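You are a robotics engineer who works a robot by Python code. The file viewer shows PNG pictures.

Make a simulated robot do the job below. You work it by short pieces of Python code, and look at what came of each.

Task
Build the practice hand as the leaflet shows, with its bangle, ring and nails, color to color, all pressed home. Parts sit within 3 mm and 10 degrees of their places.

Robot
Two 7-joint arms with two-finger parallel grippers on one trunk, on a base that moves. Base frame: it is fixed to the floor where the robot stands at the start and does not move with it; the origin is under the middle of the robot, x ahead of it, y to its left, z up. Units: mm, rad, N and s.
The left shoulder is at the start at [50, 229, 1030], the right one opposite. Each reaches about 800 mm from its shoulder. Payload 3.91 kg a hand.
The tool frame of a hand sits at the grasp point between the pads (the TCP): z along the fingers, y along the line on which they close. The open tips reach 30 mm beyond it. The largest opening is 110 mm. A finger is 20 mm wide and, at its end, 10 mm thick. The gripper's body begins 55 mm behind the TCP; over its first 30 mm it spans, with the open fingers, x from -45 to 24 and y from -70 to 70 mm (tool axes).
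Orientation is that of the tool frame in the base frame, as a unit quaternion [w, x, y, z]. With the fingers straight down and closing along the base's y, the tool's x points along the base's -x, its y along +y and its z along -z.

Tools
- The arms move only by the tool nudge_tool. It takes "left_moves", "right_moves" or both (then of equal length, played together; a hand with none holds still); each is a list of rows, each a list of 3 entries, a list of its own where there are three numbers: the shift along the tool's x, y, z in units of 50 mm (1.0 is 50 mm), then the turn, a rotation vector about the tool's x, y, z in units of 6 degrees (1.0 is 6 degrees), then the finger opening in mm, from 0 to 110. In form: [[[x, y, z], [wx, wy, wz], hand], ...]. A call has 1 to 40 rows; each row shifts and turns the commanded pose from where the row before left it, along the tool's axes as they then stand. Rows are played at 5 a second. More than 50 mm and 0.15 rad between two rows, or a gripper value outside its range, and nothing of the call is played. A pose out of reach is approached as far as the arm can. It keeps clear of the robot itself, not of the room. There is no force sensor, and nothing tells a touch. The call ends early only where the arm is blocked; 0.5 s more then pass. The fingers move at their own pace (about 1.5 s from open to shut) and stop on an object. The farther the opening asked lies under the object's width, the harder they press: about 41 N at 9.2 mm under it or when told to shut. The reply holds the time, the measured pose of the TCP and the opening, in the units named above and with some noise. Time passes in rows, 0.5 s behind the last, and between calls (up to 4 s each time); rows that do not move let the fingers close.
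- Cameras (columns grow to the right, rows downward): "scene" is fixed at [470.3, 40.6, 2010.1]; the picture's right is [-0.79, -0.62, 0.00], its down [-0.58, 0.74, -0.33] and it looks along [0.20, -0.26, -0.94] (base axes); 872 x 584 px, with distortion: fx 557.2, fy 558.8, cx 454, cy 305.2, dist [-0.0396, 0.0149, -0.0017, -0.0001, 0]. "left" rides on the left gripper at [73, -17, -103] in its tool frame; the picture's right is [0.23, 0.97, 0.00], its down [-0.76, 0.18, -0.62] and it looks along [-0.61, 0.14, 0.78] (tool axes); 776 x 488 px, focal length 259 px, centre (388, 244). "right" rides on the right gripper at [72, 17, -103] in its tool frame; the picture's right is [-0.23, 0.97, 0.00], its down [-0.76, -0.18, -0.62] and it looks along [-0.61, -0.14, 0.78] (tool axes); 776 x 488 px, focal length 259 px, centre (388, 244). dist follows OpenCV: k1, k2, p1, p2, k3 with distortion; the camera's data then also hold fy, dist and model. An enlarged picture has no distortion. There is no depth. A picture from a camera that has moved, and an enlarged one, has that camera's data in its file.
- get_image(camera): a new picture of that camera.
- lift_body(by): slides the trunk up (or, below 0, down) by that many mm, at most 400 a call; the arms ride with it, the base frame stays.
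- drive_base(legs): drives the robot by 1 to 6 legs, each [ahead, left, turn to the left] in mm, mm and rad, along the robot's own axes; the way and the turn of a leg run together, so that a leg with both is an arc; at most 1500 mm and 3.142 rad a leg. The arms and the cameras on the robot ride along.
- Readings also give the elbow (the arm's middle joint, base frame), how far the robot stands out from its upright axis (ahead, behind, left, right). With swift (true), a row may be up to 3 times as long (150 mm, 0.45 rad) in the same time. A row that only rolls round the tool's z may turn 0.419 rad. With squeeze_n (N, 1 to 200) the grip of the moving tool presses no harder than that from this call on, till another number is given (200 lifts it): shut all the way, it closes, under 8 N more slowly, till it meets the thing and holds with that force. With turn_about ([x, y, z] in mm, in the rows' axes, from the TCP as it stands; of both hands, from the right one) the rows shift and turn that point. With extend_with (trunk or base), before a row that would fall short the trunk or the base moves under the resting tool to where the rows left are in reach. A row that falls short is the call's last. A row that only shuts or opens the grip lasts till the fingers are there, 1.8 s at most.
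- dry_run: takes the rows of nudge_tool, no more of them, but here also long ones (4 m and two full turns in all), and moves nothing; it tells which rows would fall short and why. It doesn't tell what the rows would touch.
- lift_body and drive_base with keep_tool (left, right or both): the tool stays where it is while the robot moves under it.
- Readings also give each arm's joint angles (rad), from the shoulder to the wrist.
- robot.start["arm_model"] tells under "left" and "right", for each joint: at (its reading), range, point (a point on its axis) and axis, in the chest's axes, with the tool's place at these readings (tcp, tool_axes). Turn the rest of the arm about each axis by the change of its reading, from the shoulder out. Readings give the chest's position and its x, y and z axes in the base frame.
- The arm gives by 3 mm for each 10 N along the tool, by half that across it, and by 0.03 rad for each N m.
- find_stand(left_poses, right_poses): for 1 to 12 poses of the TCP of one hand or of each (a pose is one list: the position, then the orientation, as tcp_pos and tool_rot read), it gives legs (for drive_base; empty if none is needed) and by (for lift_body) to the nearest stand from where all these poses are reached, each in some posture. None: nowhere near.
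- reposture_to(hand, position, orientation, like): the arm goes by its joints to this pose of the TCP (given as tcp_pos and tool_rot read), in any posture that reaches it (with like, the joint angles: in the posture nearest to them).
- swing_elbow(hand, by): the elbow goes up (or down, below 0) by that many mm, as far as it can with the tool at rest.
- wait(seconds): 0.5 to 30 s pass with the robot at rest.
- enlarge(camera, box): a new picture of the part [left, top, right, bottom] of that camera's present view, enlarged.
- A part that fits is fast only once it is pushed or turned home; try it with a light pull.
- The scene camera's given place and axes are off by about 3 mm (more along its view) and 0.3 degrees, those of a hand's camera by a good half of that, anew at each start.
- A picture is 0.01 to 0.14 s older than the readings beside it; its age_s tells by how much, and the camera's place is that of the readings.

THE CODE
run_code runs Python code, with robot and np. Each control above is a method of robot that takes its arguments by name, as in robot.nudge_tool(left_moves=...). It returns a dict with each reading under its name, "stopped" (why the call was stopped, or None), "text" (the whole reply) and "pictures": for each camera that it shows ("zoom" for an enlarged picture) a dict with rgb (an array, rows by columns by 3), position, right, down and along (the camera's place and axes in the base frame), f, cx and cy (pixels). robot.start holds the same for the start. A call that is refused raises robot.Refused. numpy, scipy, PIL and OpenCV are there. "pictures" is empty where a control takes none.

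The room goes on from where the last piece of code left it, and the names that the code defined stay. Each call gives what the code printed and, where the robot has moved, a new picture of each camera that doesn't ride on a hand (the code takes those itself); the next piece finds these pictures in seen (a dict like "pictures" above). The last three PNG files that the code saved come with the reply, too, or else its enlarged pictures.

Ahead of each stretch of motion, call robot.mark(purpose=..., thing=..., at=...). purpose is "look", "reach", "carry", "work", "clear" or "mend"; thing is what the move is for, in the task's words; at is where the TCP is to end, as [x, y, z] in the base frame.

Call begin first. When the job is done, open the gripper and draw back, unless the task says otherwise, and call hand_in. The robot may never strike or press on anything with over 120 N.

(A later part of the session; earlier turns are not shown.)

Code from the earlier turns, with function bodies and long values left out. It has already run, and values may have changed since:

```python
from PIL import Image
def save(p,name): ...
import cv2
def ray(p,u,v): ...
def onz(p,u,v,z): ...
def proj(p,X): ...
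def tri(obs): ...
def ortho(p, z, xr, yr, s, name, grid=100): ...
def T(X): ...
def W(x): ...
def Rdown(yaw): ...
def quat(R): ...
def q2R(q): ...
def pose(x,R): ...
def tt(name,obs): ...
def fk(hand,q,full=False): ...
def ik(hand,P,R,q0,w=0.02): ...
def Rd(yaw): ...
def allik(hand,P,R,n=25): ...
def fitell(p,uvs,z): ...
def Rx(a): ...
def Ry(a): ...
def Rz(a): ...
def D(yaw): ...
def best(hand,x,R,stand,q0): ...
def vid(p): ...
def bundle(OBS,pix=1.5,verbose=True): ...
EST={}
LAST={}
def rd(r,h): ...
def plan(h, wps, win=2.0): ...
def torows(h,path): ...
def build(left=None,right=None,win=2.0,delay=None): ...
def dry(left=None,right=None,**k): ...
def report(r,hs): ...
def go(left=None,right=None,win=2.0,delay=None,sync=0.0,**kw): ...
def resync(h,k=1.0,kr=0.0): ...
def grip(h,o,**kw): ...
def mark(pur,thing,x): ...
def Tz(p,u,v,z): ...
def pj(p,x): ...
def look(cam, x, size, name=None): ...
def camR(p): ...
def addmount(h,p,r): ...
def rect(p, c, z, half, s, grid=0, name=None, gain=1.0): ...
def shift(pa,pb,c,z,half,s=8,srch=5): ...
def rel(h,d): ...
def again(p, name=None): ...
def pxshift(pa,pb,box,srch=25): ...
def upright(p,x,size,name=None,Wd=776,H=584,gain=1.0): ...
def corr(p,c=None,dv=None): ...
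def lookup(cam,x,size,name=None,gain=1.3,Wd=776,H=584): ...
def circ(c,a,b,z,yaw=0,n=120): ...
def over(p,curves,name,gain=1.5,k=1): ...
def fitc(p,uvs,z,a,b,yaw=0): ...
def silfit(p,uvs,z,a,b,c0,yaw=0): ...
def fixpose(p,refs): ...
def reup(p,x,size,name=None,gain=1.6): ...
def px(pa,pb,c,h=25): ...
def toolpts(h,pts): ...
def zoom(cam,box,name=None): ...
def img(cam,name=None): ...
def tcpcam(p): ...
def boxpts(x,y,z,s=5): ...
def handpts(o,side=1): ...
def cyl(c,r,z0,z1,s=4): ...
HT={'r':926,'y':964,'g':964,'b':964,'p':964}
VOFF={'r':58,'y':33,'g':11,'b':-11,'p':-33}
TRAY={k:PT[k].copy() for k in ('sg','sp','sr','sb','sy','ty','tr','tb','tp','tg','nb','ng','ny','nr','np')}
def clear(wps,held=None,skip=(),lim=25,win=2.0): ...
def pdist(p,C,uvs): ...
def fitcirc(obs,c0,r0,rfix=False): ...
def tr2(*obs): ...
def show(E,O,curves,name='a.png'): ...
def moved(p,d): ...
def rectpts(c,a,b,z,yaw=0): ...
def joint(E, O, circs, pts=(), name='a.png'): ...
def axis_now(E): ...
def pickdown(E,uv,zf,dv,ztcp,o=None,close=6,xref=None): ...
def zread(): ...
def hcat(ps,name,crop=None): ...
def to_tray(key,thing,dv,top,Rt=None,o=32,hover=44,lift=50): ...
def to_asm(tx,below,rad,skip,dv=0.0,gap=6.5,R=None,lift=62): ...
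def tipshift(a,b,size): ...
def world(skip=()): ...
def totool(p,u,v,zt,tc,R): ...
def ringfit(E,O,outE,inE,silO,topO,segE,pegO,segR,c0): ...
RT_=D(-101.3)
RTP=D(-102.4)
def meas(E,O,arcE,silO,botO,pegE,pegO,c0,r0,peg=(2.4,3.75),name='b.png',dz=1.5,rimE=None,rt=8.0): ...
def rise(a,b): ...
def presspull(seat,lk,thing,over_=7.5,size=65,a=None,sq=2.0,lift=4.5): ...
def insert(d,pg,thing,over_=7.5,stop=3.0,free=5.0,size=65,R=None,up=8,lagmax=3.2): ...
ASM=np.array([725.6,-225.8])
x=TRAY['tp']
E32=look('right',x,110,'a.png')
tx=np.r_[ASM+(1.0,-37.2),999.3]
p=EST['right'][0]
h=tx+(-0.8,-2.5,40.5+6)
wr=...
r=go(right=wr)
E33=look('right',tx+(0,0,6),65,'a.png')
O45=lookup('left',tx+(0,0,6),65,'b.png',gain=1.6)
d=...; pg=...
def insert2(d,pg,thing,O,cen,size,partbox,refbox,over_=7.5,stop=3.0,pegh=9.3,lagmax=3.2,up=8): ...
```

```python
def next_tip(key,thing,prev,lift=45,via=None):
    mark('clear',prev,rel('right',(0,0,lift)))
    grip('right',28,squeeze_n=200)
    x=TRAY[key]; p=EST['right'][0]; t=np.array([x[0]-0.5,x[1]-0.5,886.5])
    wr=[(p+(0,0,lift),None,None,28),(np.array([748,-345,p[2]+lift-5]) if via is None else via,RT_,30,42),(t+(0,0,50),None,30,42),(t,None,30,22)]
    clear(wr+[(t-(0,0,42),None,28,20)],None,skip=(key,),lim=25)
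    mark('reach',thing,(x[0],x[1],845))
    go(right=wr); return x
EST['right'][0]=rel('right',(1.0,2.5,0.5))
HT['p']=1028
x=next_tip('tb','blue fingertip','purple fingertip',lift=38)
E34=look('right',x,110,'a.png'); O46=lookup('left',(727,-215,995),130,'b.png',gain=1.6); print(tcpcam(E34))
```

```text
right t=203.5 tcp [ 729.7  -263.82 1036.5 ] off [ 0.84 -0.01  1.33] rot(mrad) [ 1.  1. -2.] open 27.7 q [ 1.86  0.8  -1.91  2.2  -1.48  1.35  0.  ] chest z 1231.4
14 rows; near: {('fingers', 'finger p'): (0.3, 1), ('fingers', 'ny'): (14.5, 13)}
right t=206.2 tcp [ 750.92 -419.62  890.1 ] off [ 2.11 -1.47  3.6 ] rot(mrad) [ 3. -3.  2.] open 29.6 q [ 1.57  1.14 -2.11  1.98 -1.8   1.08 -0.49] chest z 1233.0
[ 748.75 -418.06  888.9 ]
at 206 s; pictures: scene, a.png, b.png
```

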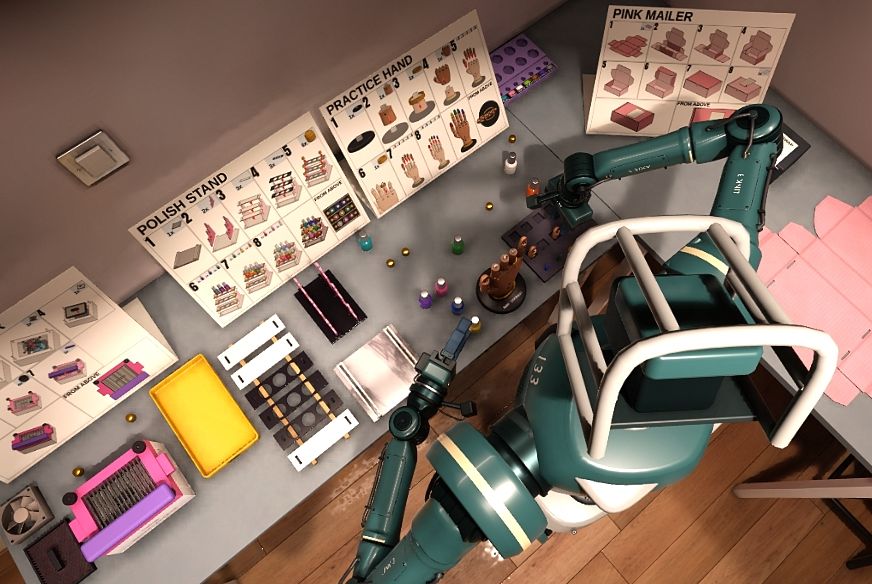

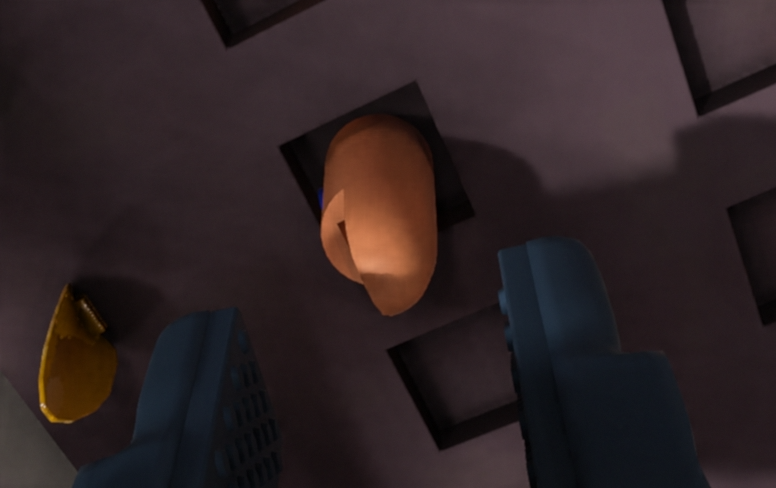

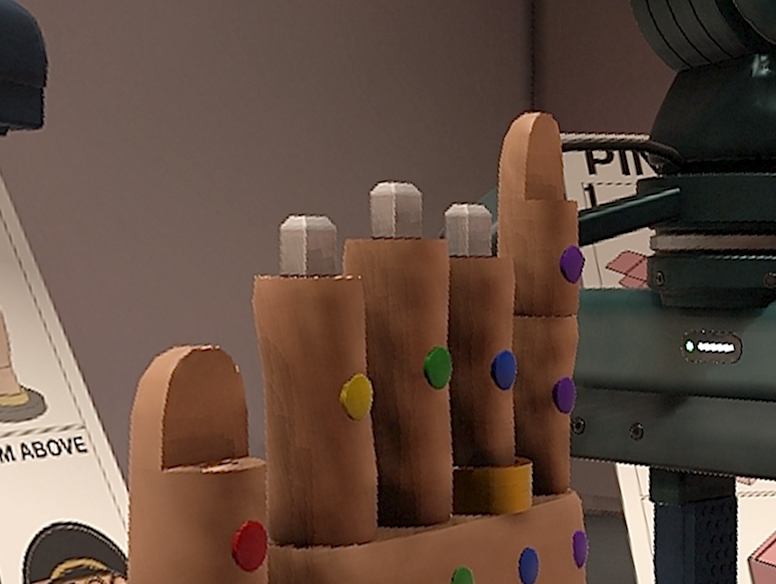

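```python
r=pickdown(E34,(377,180.5),810,0,845.5,28,6,x); del TRAY['tb']
assert 13.5<r['right_opening']<17.5
HT['p']=1024
tx=np.r_[ASM+(0.4,-12.8),1010.1]; VOFF['b']=-12.8
p=EST['right'][0]; h=tx+(0,0.0,40.5+6.5)
wr=[(p+(0,0,55),None,None,25),(np.array([775,-345,1030.]),None,None,42),(h+(42,-12,22),RTP,None,40),(h+(3,1,13),None,None,20),(h,None,None,8)]
clear(wr,(8.5,41),skip=('b',),lim=25)
mark('carry','blue fingertip onto the ring finger',tx+(0,0,31))
r=go(right=wr)
E35=look('right',tx+(0,0,6),65,'a.png'); O47=lookup('left',tx+(0,0,6),65,'b.png',gain=1.6); print(tcpcam(E35))
```

```text
feature [ 748.63 -415.32  810.  ] shift [0.58 2.95]
right t=207.8 tcp [ 751.28 -415.24  843.9 ] off [ 1.97  2.41 -1.6 ] rot(mrad) [ 3. -3.  2.] open 28.0 q [ 1.46  1.07 -2.12  1.9  -1.86  0.98 -0.45] chest z 1233.0
right t=208.6 tcp [ 751.26 -415.14  844.  ] off [ 1.95  2.51 -1.5 ] rot(mrad) [ 3. -3.  2.] open 15.3 q [ 1.46  1.07 -2.12  1.9  -1.86  0.98 -0.45] chest z 1233.0
15 rows; near: {('fingers', 'ny'): (20.6, 0), ('fingers', 'finger p'): (6.1, 14), ('part', 'finger p'): (6.6, 14)}
right t=211.9 tcp [ 726.49 -237.8  1056.4 ] off [ 0.49  0.8  -0.7 ] rot(mrad) [ 1.  1. -3.] open 15.3 q [ 1.89  0.71 -1.86  2.19 -1.42  1.37  0.07] chest z 1230.4
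[ 723.88 -236.77 1055.5 ]
at 212 s; pictures: scene, a.png, b.png
```

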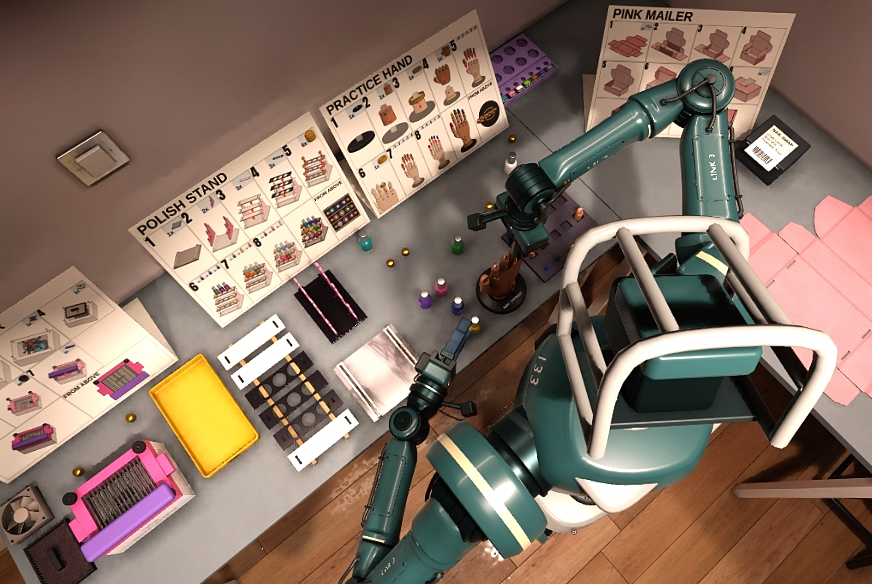

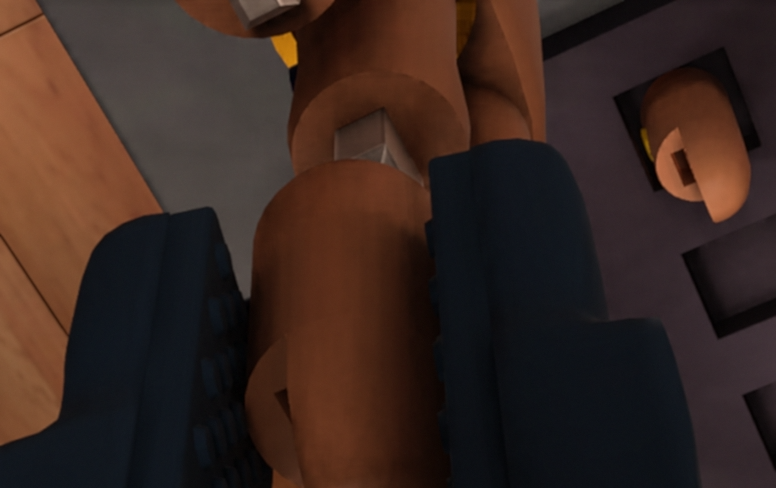

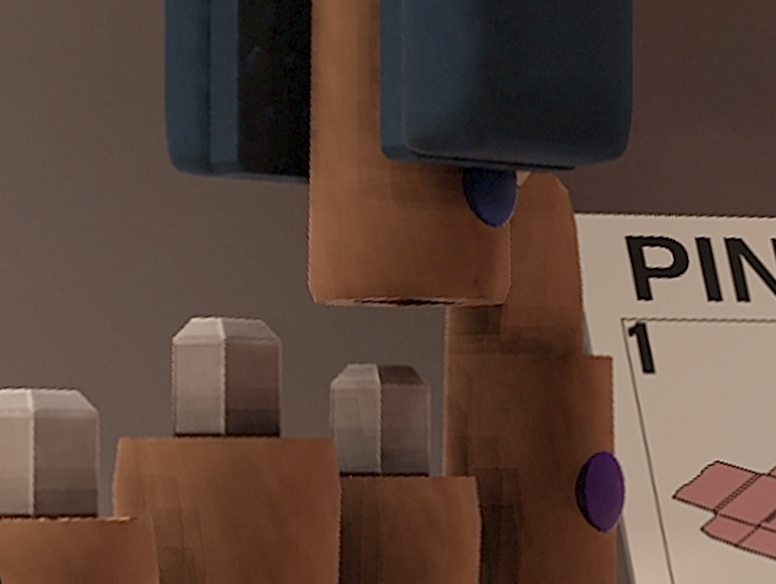

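```python
d,pg=meas(E35,O47,[(253,240),(267,203),(302,171),(350,160),(392,166),(427,189)],(307,511),307,[(336,130),(384,108)],[(332,474),(381,475),(431,474)],tx-(0,0,9.3),8.5,rimE=[(292,140),(308,102),(340,79),(378,72),(420,80),(452,105),(466,140)],rt=7.9)
print('row yaw',np.degrees(np.arctan2(-(pg[0]-Tz(E35,260,20,1013.1)[0]),-(Tz(E35,260,20,1013.1)[1]-pg[1]))), Tz(E35,251,27,1012), Tz(E35,300,3,1012))
if np.abs(d[:2]).max()<4.5: insert2(d,pg,'blue fingertip',O47,tx+(0,0,6),65,(370,90,640,190),(160,305,295,435))
```

```text
cam offset [ 0.03  0.12 -0.12] rms 0.29 part [ 723.19 -237.55 1015.14    8.45] peg [ 725.83 -237.36 1000.84   -0.06    7.95] move [  2.64   0.19 -14.3 ]
row yaw -176.11689687830355 [ 723.34 -218.24 1012.  ] [ 727.77 -218.17 1012.  ]
right t=212.8 tcp [ 729.93 -237.14 1053.1 ] off [ 1.29  1.27 -0.6 ] rot(mrad) [ 1.  1. -0.] open 15.3 q [ 1.87  0.7  -1.87  2.17 -1.43  1.36  0.06] chest z 1230.4
moved [-5.25  4.05] 0.8 0.98 lateral error 2.94 drop 3.4
right t=213.6 tcp [ 730.15 -236.27 1048.5 ] off [1.5  2.14 2.05] rot(mrad) [ 1.  1. -0.] open 15.3 q [ 1.87  0.7  -1.87  2.17 -1.44  1.36  0.06] chest z 1230.6
lag 3.8
at 214 s; pictures: scene, b.png, a.png
```

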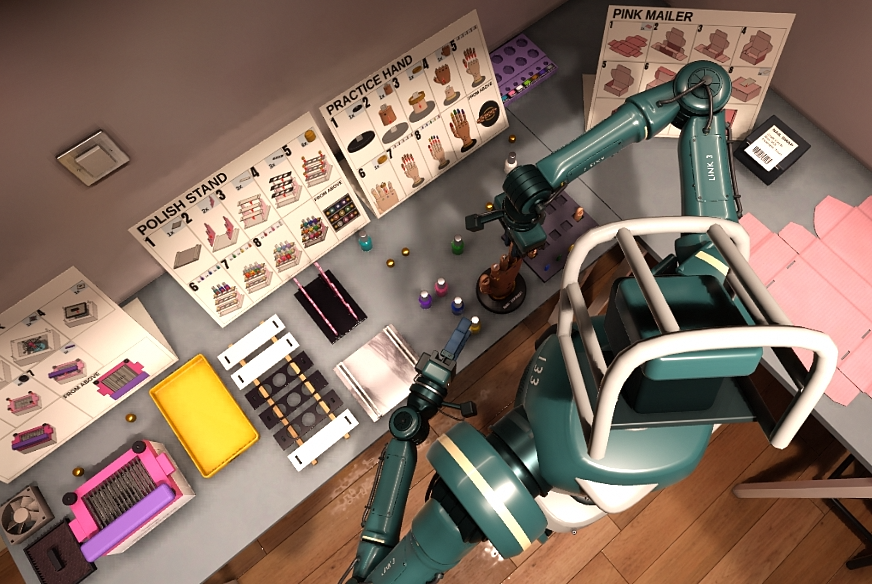

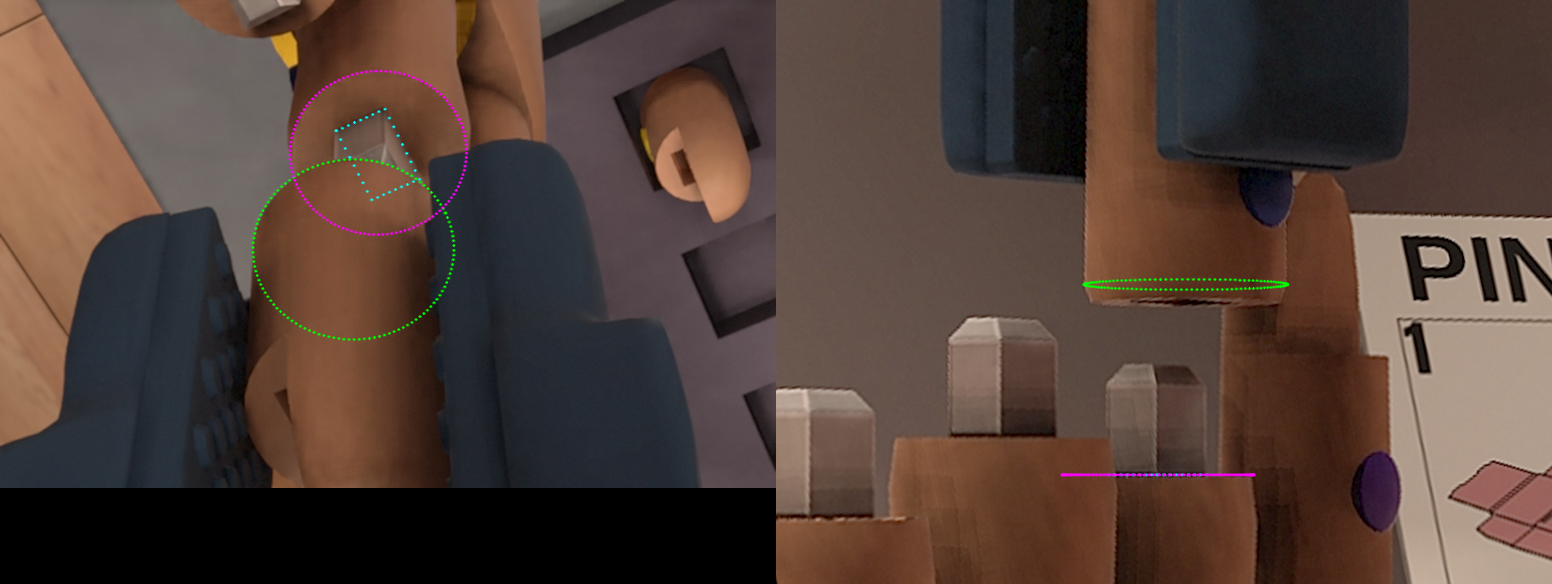

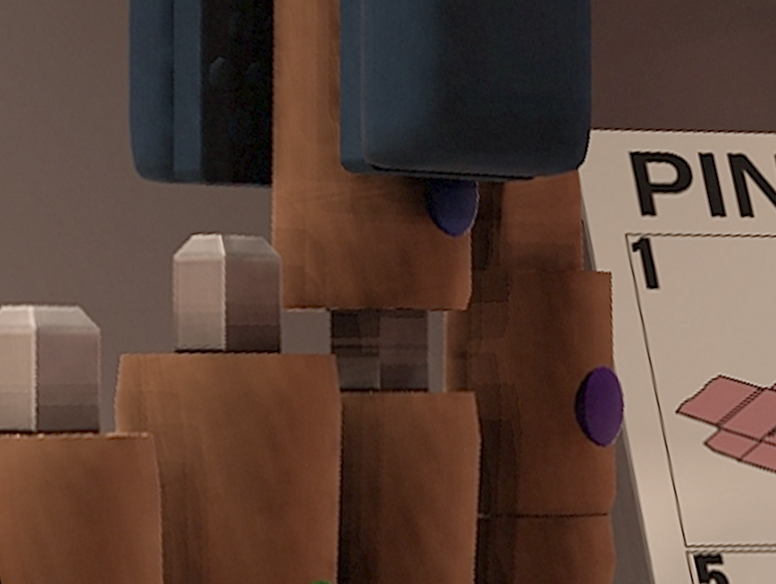

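```python
rt=T(corr(O47)['right']); seat=LAST['seat']+np.r_[1.3*rt[:2],0]; lk=LAST['lk']
go(right=[(seat+(0,0,4.5),None,None,3,1.0),(seat+(0,0,2.0),None,None,3,1.0)],win=1.0)
a=lookup('left',lk,65,'a.png',gain=1.6)
```

```text
right t=214.5 tcp [ 727.35 -236.58 1043.5 ] off [-0.21  2.54 -1.95] rot(mrad) [ 1. -1. -0.] open 15.3 q [ 1.86  0.71 -1.87  2.18 -1.45  1.35  0.07] chest z 1230.4
at 215 s; pictures: scene, a.png
```

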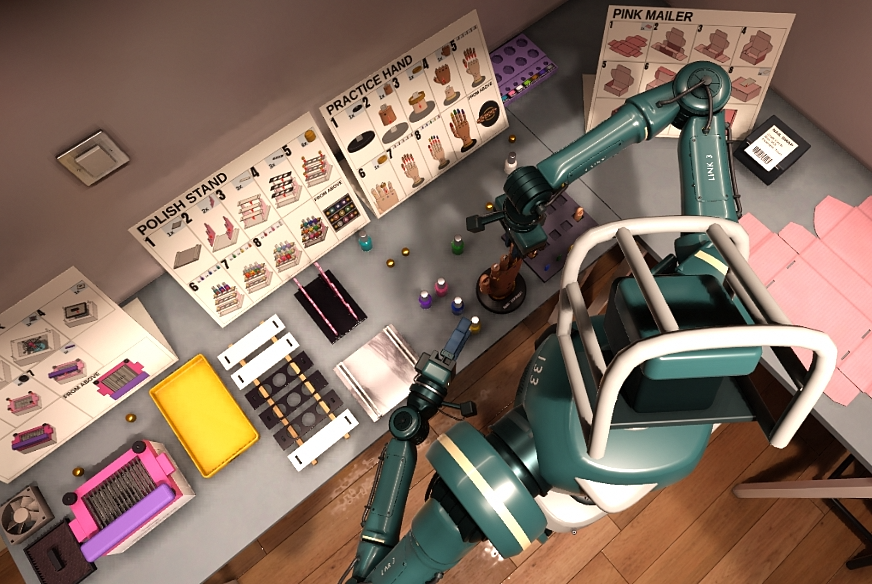

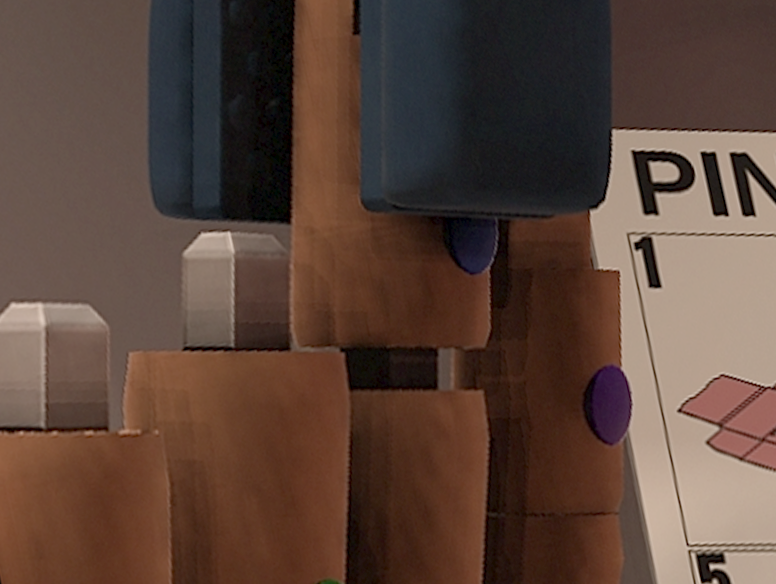

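```python
presspull(seat-(0,0,1.3),lk,'blue fingertip',a=a)
```

```text
right t=215.9 tcp [ 728.41 -235.83 1041.4 ] off [0.86 3.29 1.75] rot(mrad) [ 1. -1. -0.] open 15.3 q [ 1.85  0.71 -1.88  2.18 -1.46  1.35  0.07] chest z 1230.3
right t=217.4 tcp [ 729.62 -237.61 1046.  ] off [ 2.07  1.51 -0.65] rot(mrad) [ 3.  3. -3.] open 16.2 q [ 1.86  0.71 -1.87  2.18 -1.45  1.36  0.06] chest z 1230.5
at 217 s; pictures: scene, a.png
```

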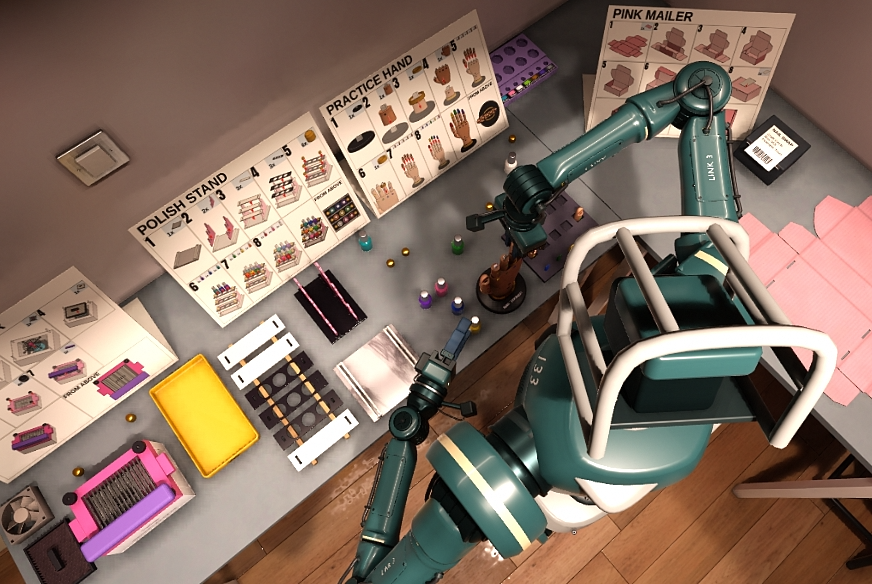

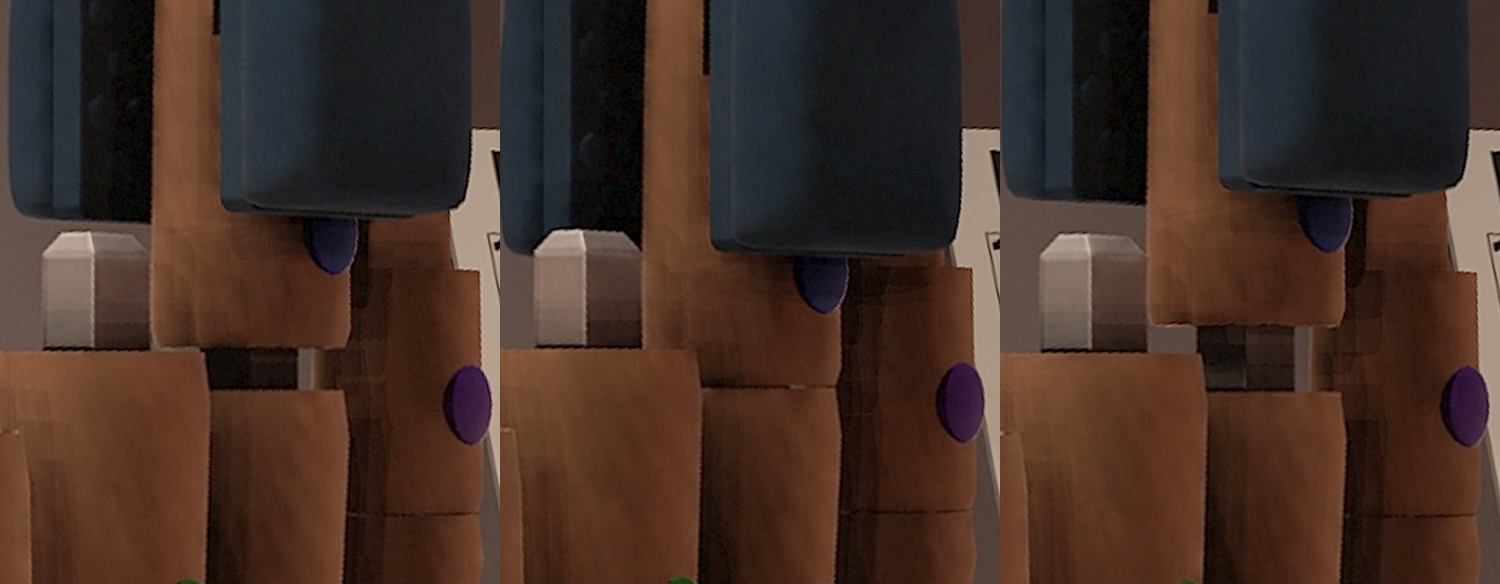

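```python
a,b,c=LAST['pics']
Image.fromarray(np.hstack([cv2.resize(q_['rgb'][290:450,270:510],None,fx=3,fy=3,interpolation=cv2.INTER_CUBIC) for q_ in (b,c)])).save('a.png')
E36=look('right',pg+(0,0,20),50,'b.png'); O48=lookup('left',pg+(0,0,20),65,'c.png',gain=1.8)
```

```text
at 217 s; pictures: a.png, b.png, c.png
```

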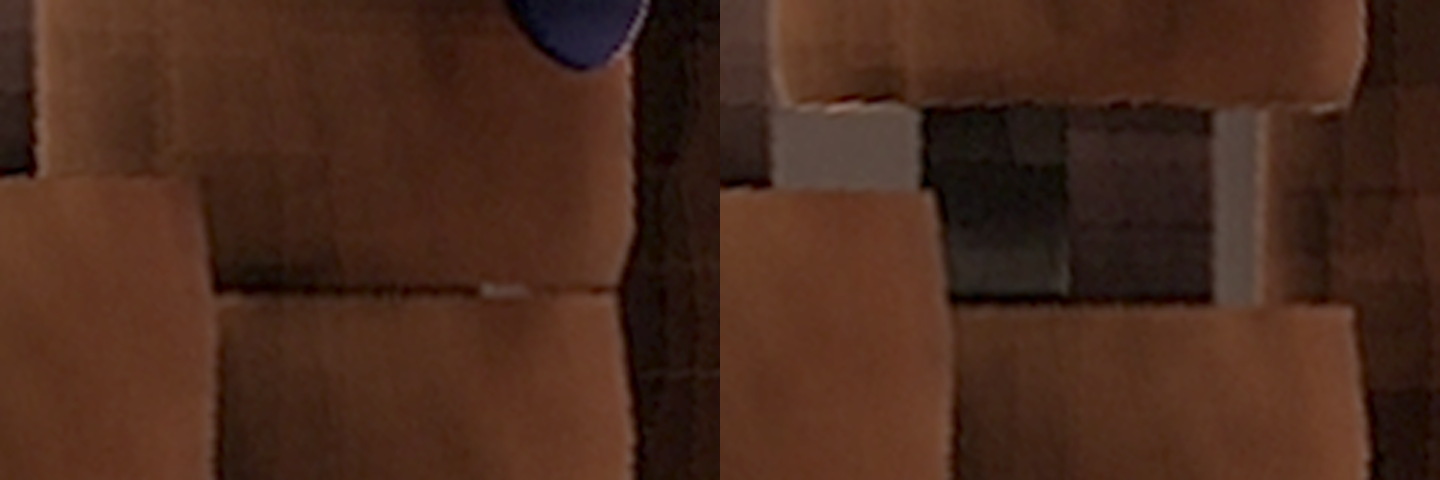

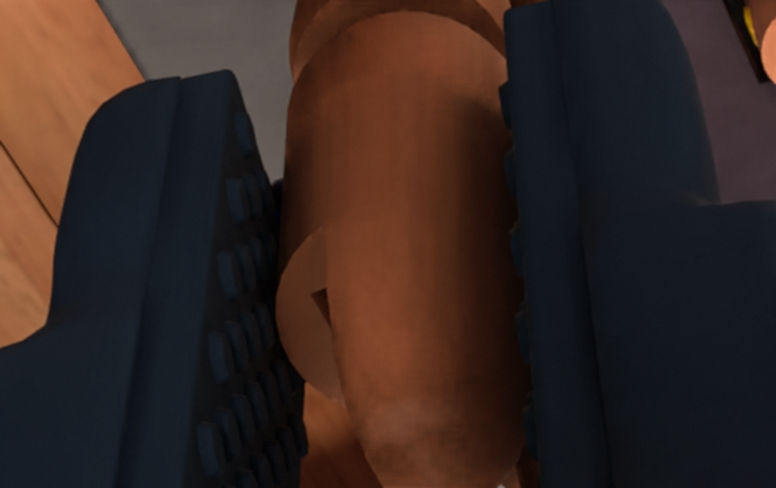

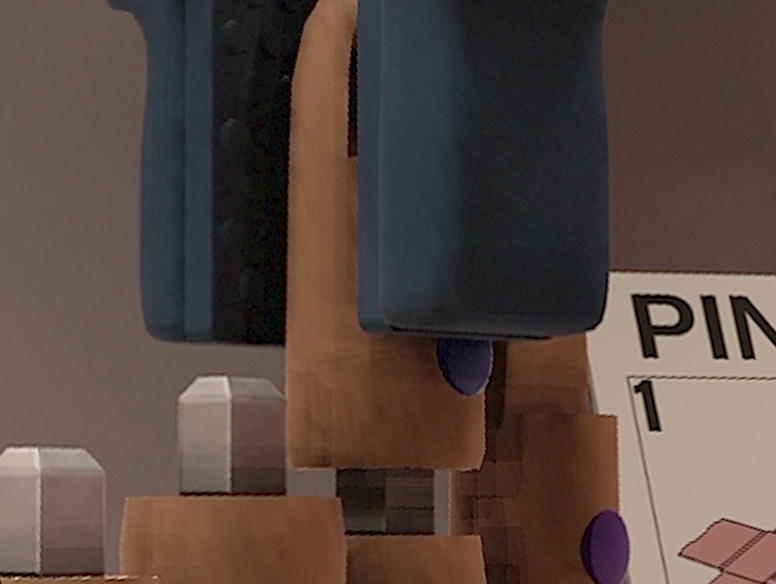

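```python
seat=LAST['seat']
mark('mend','blue fingertip pressed home again',seat)
go(right=[(seat+(0,0,4.5),None,None,4,1.5),(seat+(0,0,14),None,None,6),(seat+(0,0,14),None,None,4,0.5),(seat+(0,0,10.3),None,None,3)],win=1.0,squeeze_n=200)
E35=look('right',tx+(0,0,6),65,'a.png'); O47=lookup('left',tx+(0,0,6),65,'b.png',gain=1.6)
```

```text
right t=218.9 tcp [ 728.53 -237.75 1052.8 ] off [0.97 1.37 0.35] rot(mrad) [-1. -4. -0.] open 15.0 q [ 1.87  0.71 -1.86  2.18 -1.44  1.37  0.07] chest z 1230.4
at 219 s; pictures: scene, a.png, b.png
```

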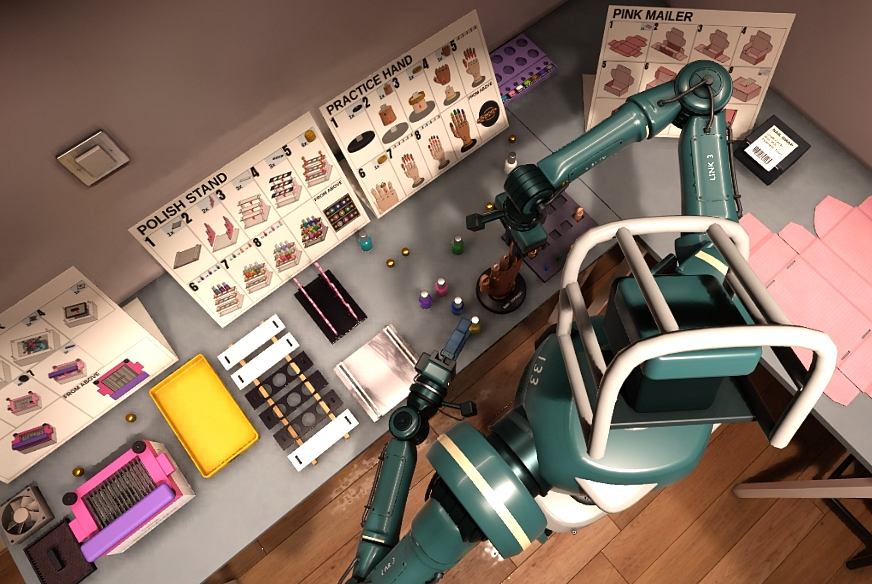

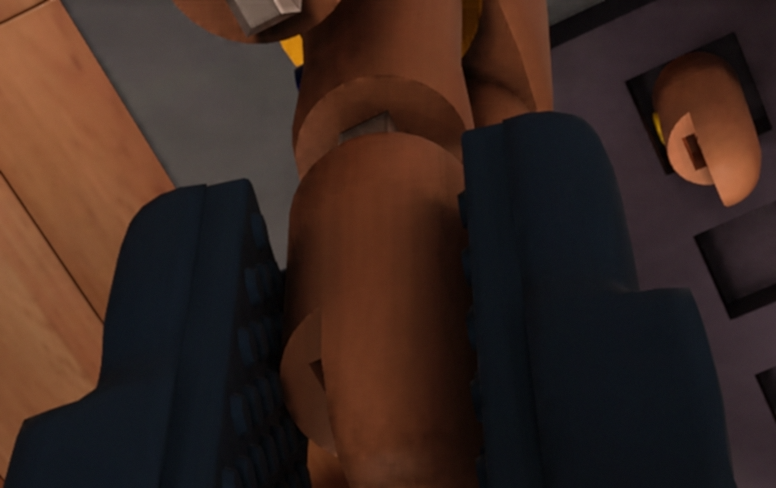

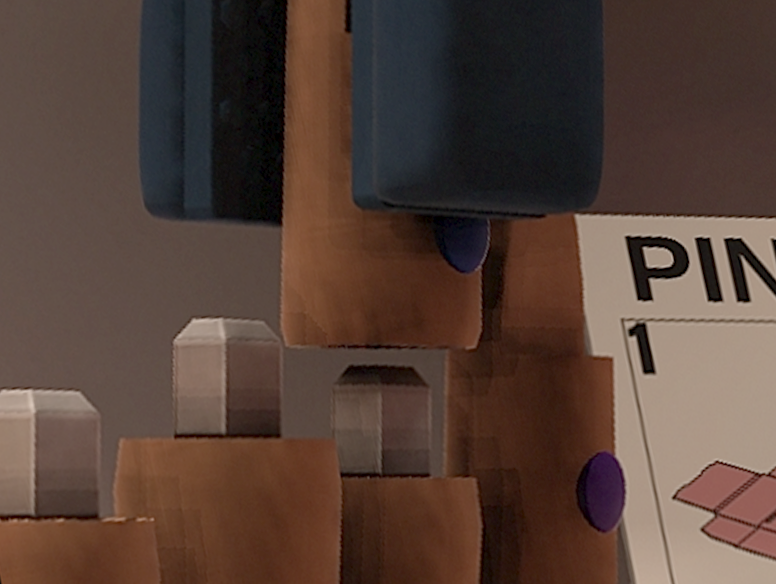

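```python
d,pg=meas(E35,O47,[(289,215),(302,178),(338,145),(385,133),(428,139),(462,163)],(281,482),350,[(342,133),(388,112)],[(333,475),(382,476),(432,475)],tx-(0,0,9.3),8.5,rimE=[(297,145),(313,106),(345,83),(383,76),(425,85),(455,108)],rt=7.95)
def presspull(seat,lk,thing,over_=9.0,size=65,a=None,sq=1.0,lift=4.5):
    mark('work',thing+' pressed home',seat)
    go(right=[(seat-(0,0,over_),None,None,4),(seat-(0,0,over_),None,None,4,0.8),(seat-(0,0,3),None,None,5)],win=1.0); b=lookup('left',lk,size,gain=1.6)
    mark('work','light pull on the '+thing,seat+(0,0,lift))
    go(right=[(seat-(0,0,3),None,None,4,3.0),(seat+(0,0,lift),None,None,2.5)],win=1.0,squeeze_n=sq); c=lookup('left',lk,size,gain=1.6)
    hcat(([a] if a else [])+[b,c],'a.png',(140,640)); LAST.update(pics=(a,b,c),seat=seat)
if np.abs(d[:2]).max()<0.8:
    z0=zread(); seat=rel('right',(0,0,d[2])); lk=pg+(0,0,8)
    go(right=[(seat+(0,0,3),None,None,5)],win=1.0); a=lookup('left',lk,65,gain=1.6); lag=zread()-z0-d[2]-3; print('lag',lag)
    if lag<3.2: presspull(seat,lk,'blue fingertip',a=a)
    else: save(a,'a.png')
```

```text
cam offset [ 0.19  0.22 -0.02] rms 0.31 part [ 726.3  -238.08 1011.51    8.41] peg [ 726.05 -237.88 1000.76   -0.17    7.91] move [ -0.25   0.2  -10.75]
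right t=219.9 tcp [ 728.15 -237.43 1043.6 ] off [ 0.59  1.69 -1.1 ] rot(mrad) [-1. -4. -2.] open 15.0 q [ 1.85  0.71 -1.87  2.18 -1.46  1.36  0.07] chest z 1230.4
lag -1.1991393601394975
right t=221.3 tcp [ 727.9  -236.77 1041.2 ] off [0.35 2.36 2.5 ] rot(mrad) [-1. -1. -2.] open 15.0 q [ 1.84  0.71 -1.87  2.18 -1.47  1.36  0.07] chest z 1231.0
right t=223.6 tcp [ 728.24 -236.9  1045.4 ] off [ 0.68  2.23 -0.8 ] rot(mrad) [ 1. -1. -0.] open 16.0 q [ 1.88  0.71 -1.88  2.18 -1.44  1.35  0.06] chest z 1228.6
at 224 s; pictures: scene, b.png, a.png
```

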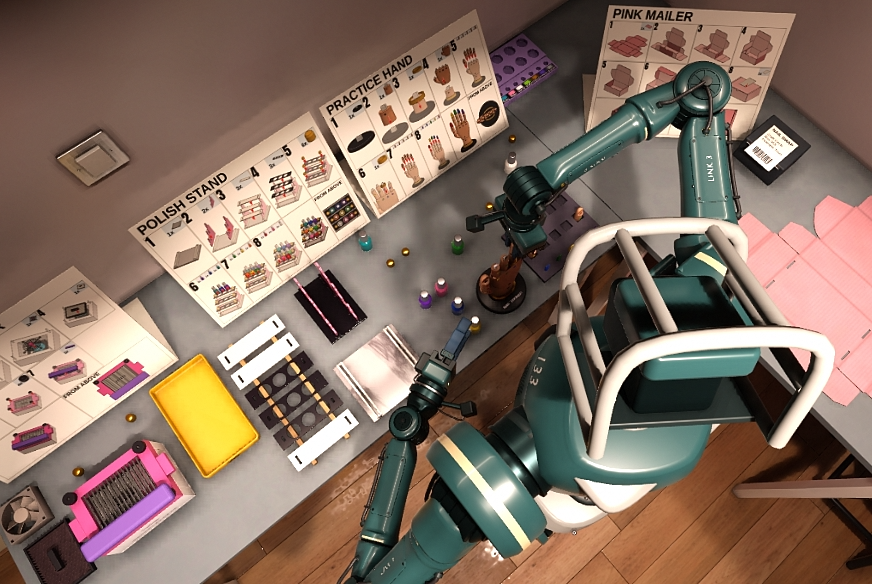

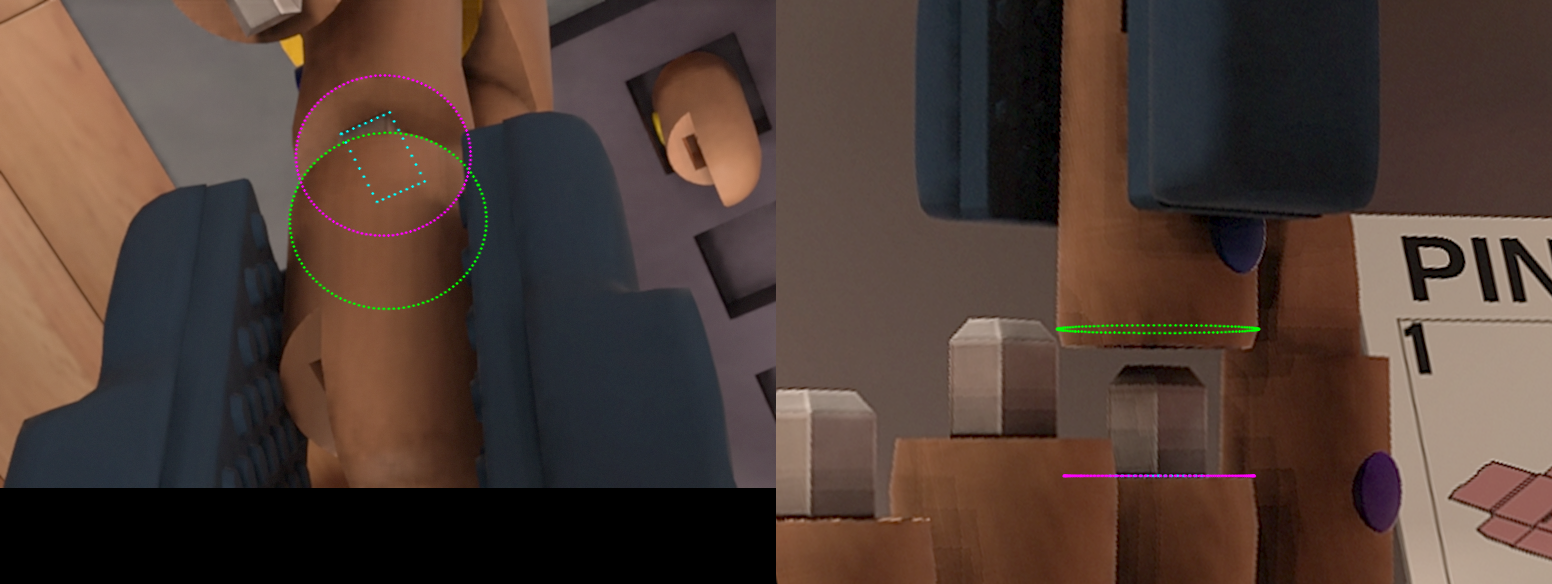

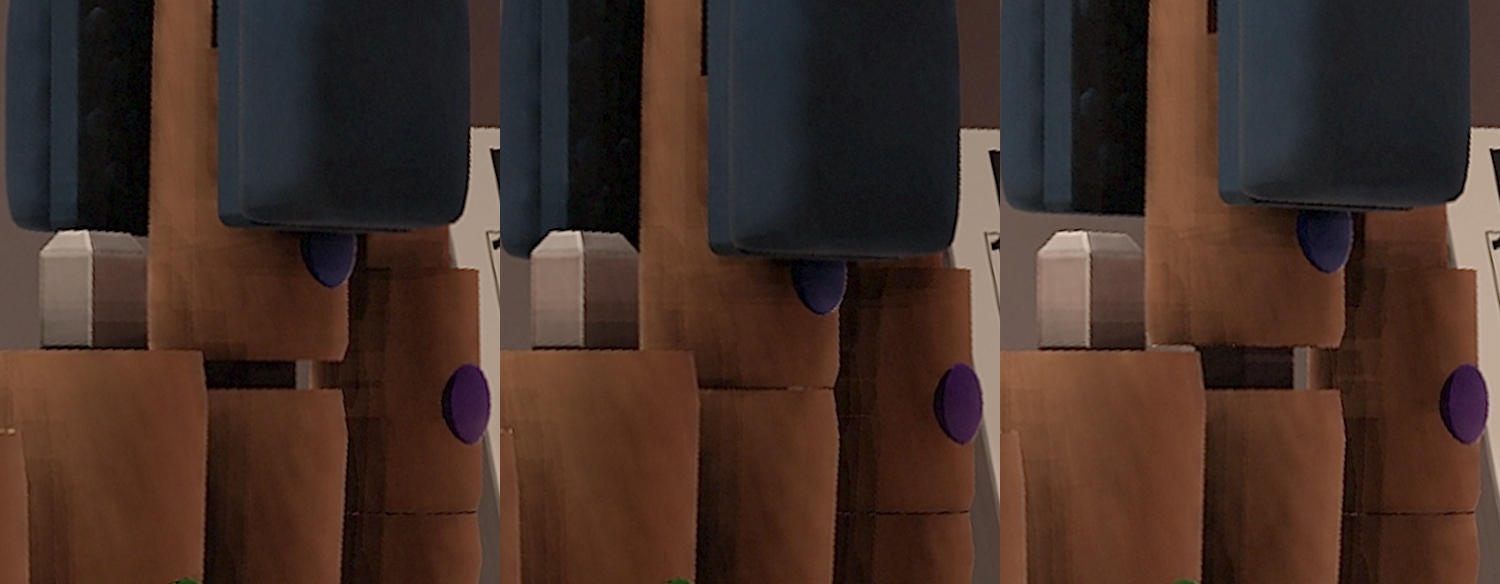

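```python
a=lookup('left',lk+(0,0,5),65,'a.png',gain=1.6)
e=look('right',lk+(0,0,12),70,'b.png')
c=lookup('left',np.array([725.6,-225.8,980]),200,'c.png',gain=1.4)
```

```text
at 224 s; pictures: a.png, b.png, c.png
```

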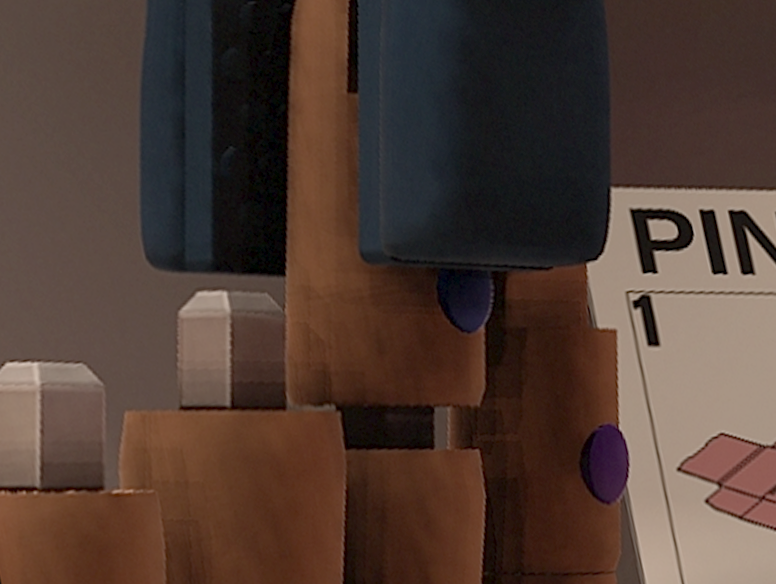

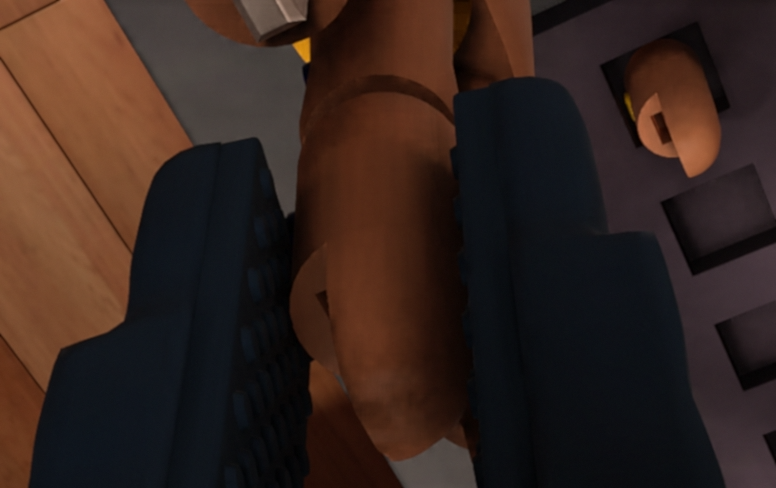

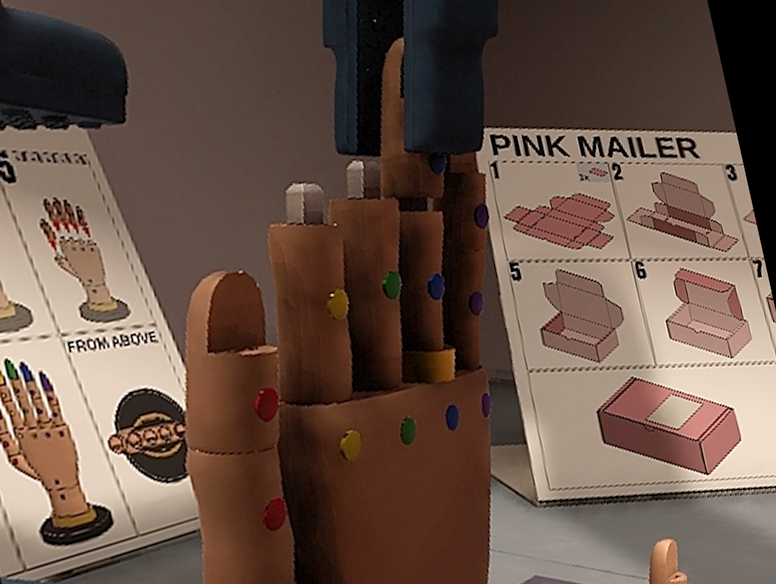

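```python
pa,pb,pc_=LAST['pics']
hcat([pa,pb,pc_],'a.png',(140,640))
```

```text
at 224 s; pictures: a.png
```

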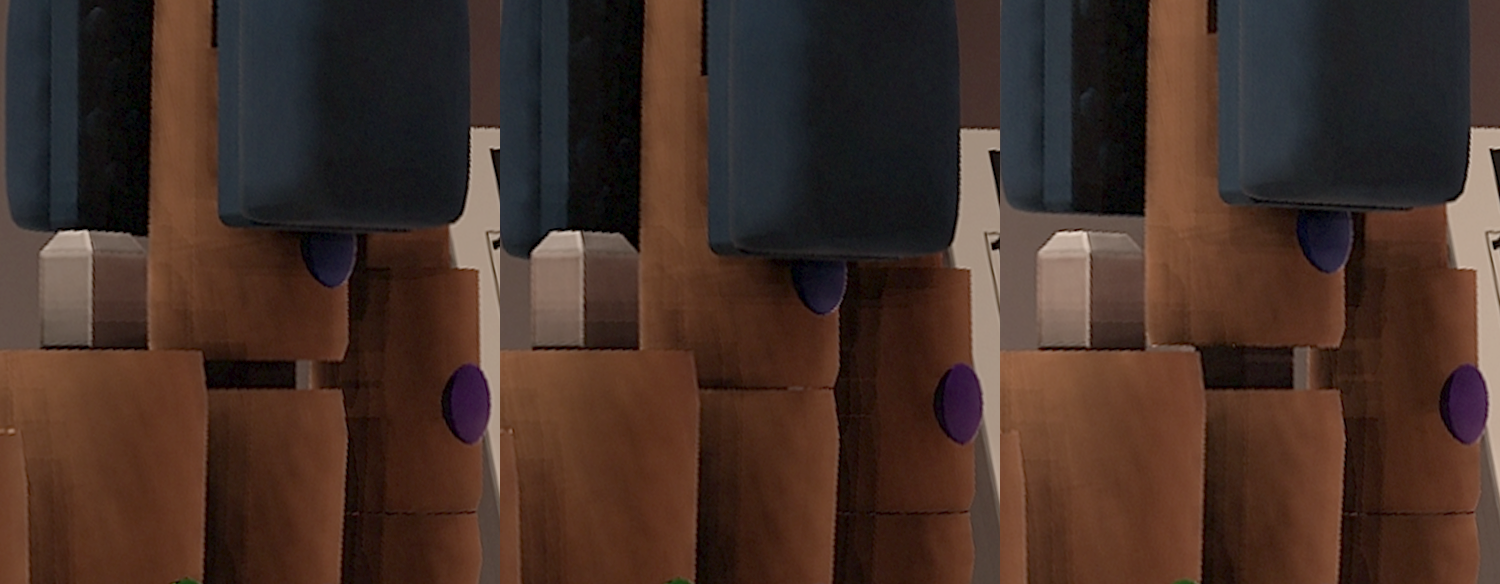

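```python
seat=LAST['seat'].copy(); seat[2]=1042.1
mark('mend','blue fingertip',seat)
r=go(right=[(rel('right',(0,0,0)),None,None,4,2.0),(seat+(0,0,16),None,None,6),(seat+(0,0,10.8),None,None,4,1.0)],win=1.0,squeeze_n=200)
O=lookup('left',lk+(0,0,5),65,'a.png',gain=1.6)
E=look('right',lk+(0,0,5),70,'b.png')
```

```text
right t=225.1 tcp [ 729.32 -235.32 1052.6 ] off [ 1.77  3.8  -0.3 ] rot(mrad) [ 0.  0. -2.] open 15.0 q [ 1.89  0.71 -1.86  2.18 -1.42  1.37  0.06] chest z 1228.6
at 225 s; pictures: scene, a.png, b.png
```

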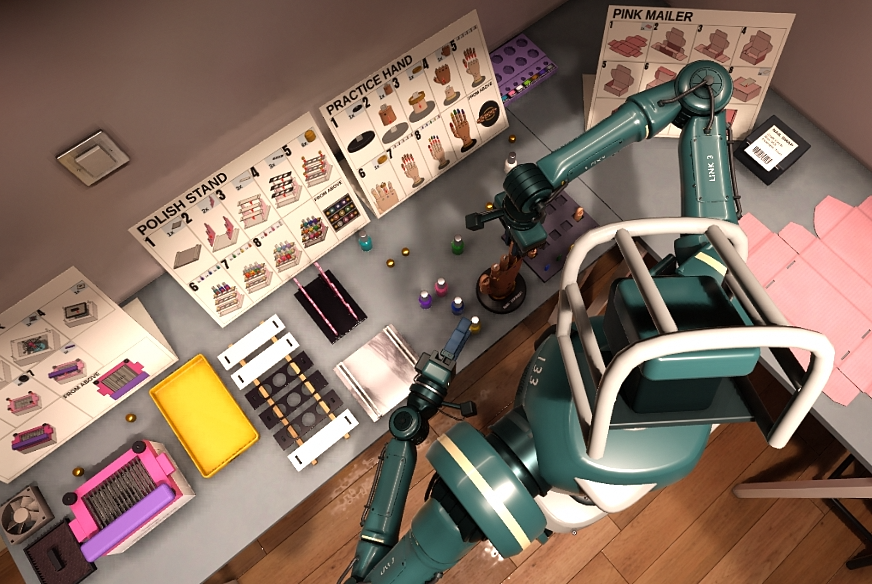

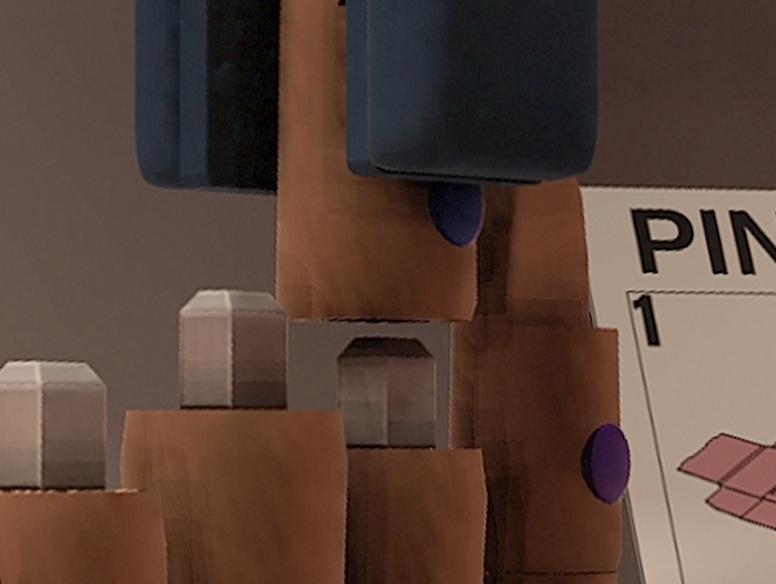

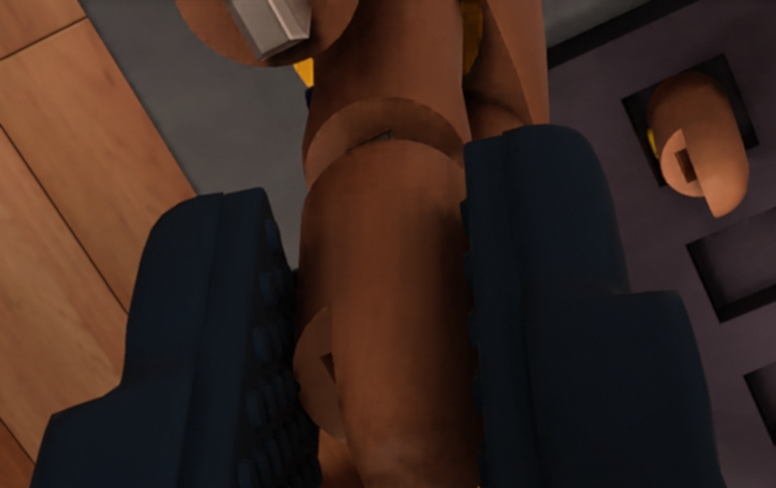

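```python
d,pg2=meas(E,O,[(303,200),(320,170),(350,148),(385,139),(420,143),(450,160)],(277,476),321,[(390,130),None],[(338,449),(384,449),(436,449)],pg,8.4,rimE=[(303,160),(315,130),(345,106),(385,98),(425,104),(455,125)],rt=8.2)
print(T(corr(O)['right']))
```

```text
cam offset [-0.38 -0.27  0.51] rms 5.24 part [ 726.56 -236.96 1011.62    8.28] peg [ 726.03 -237.68 1000.61   -2.69    7.85] move [ -0.53  -0.72 -11.01]
[-0.84 -0.55 -0.  ]
at 225 s; pictures: b.png
```

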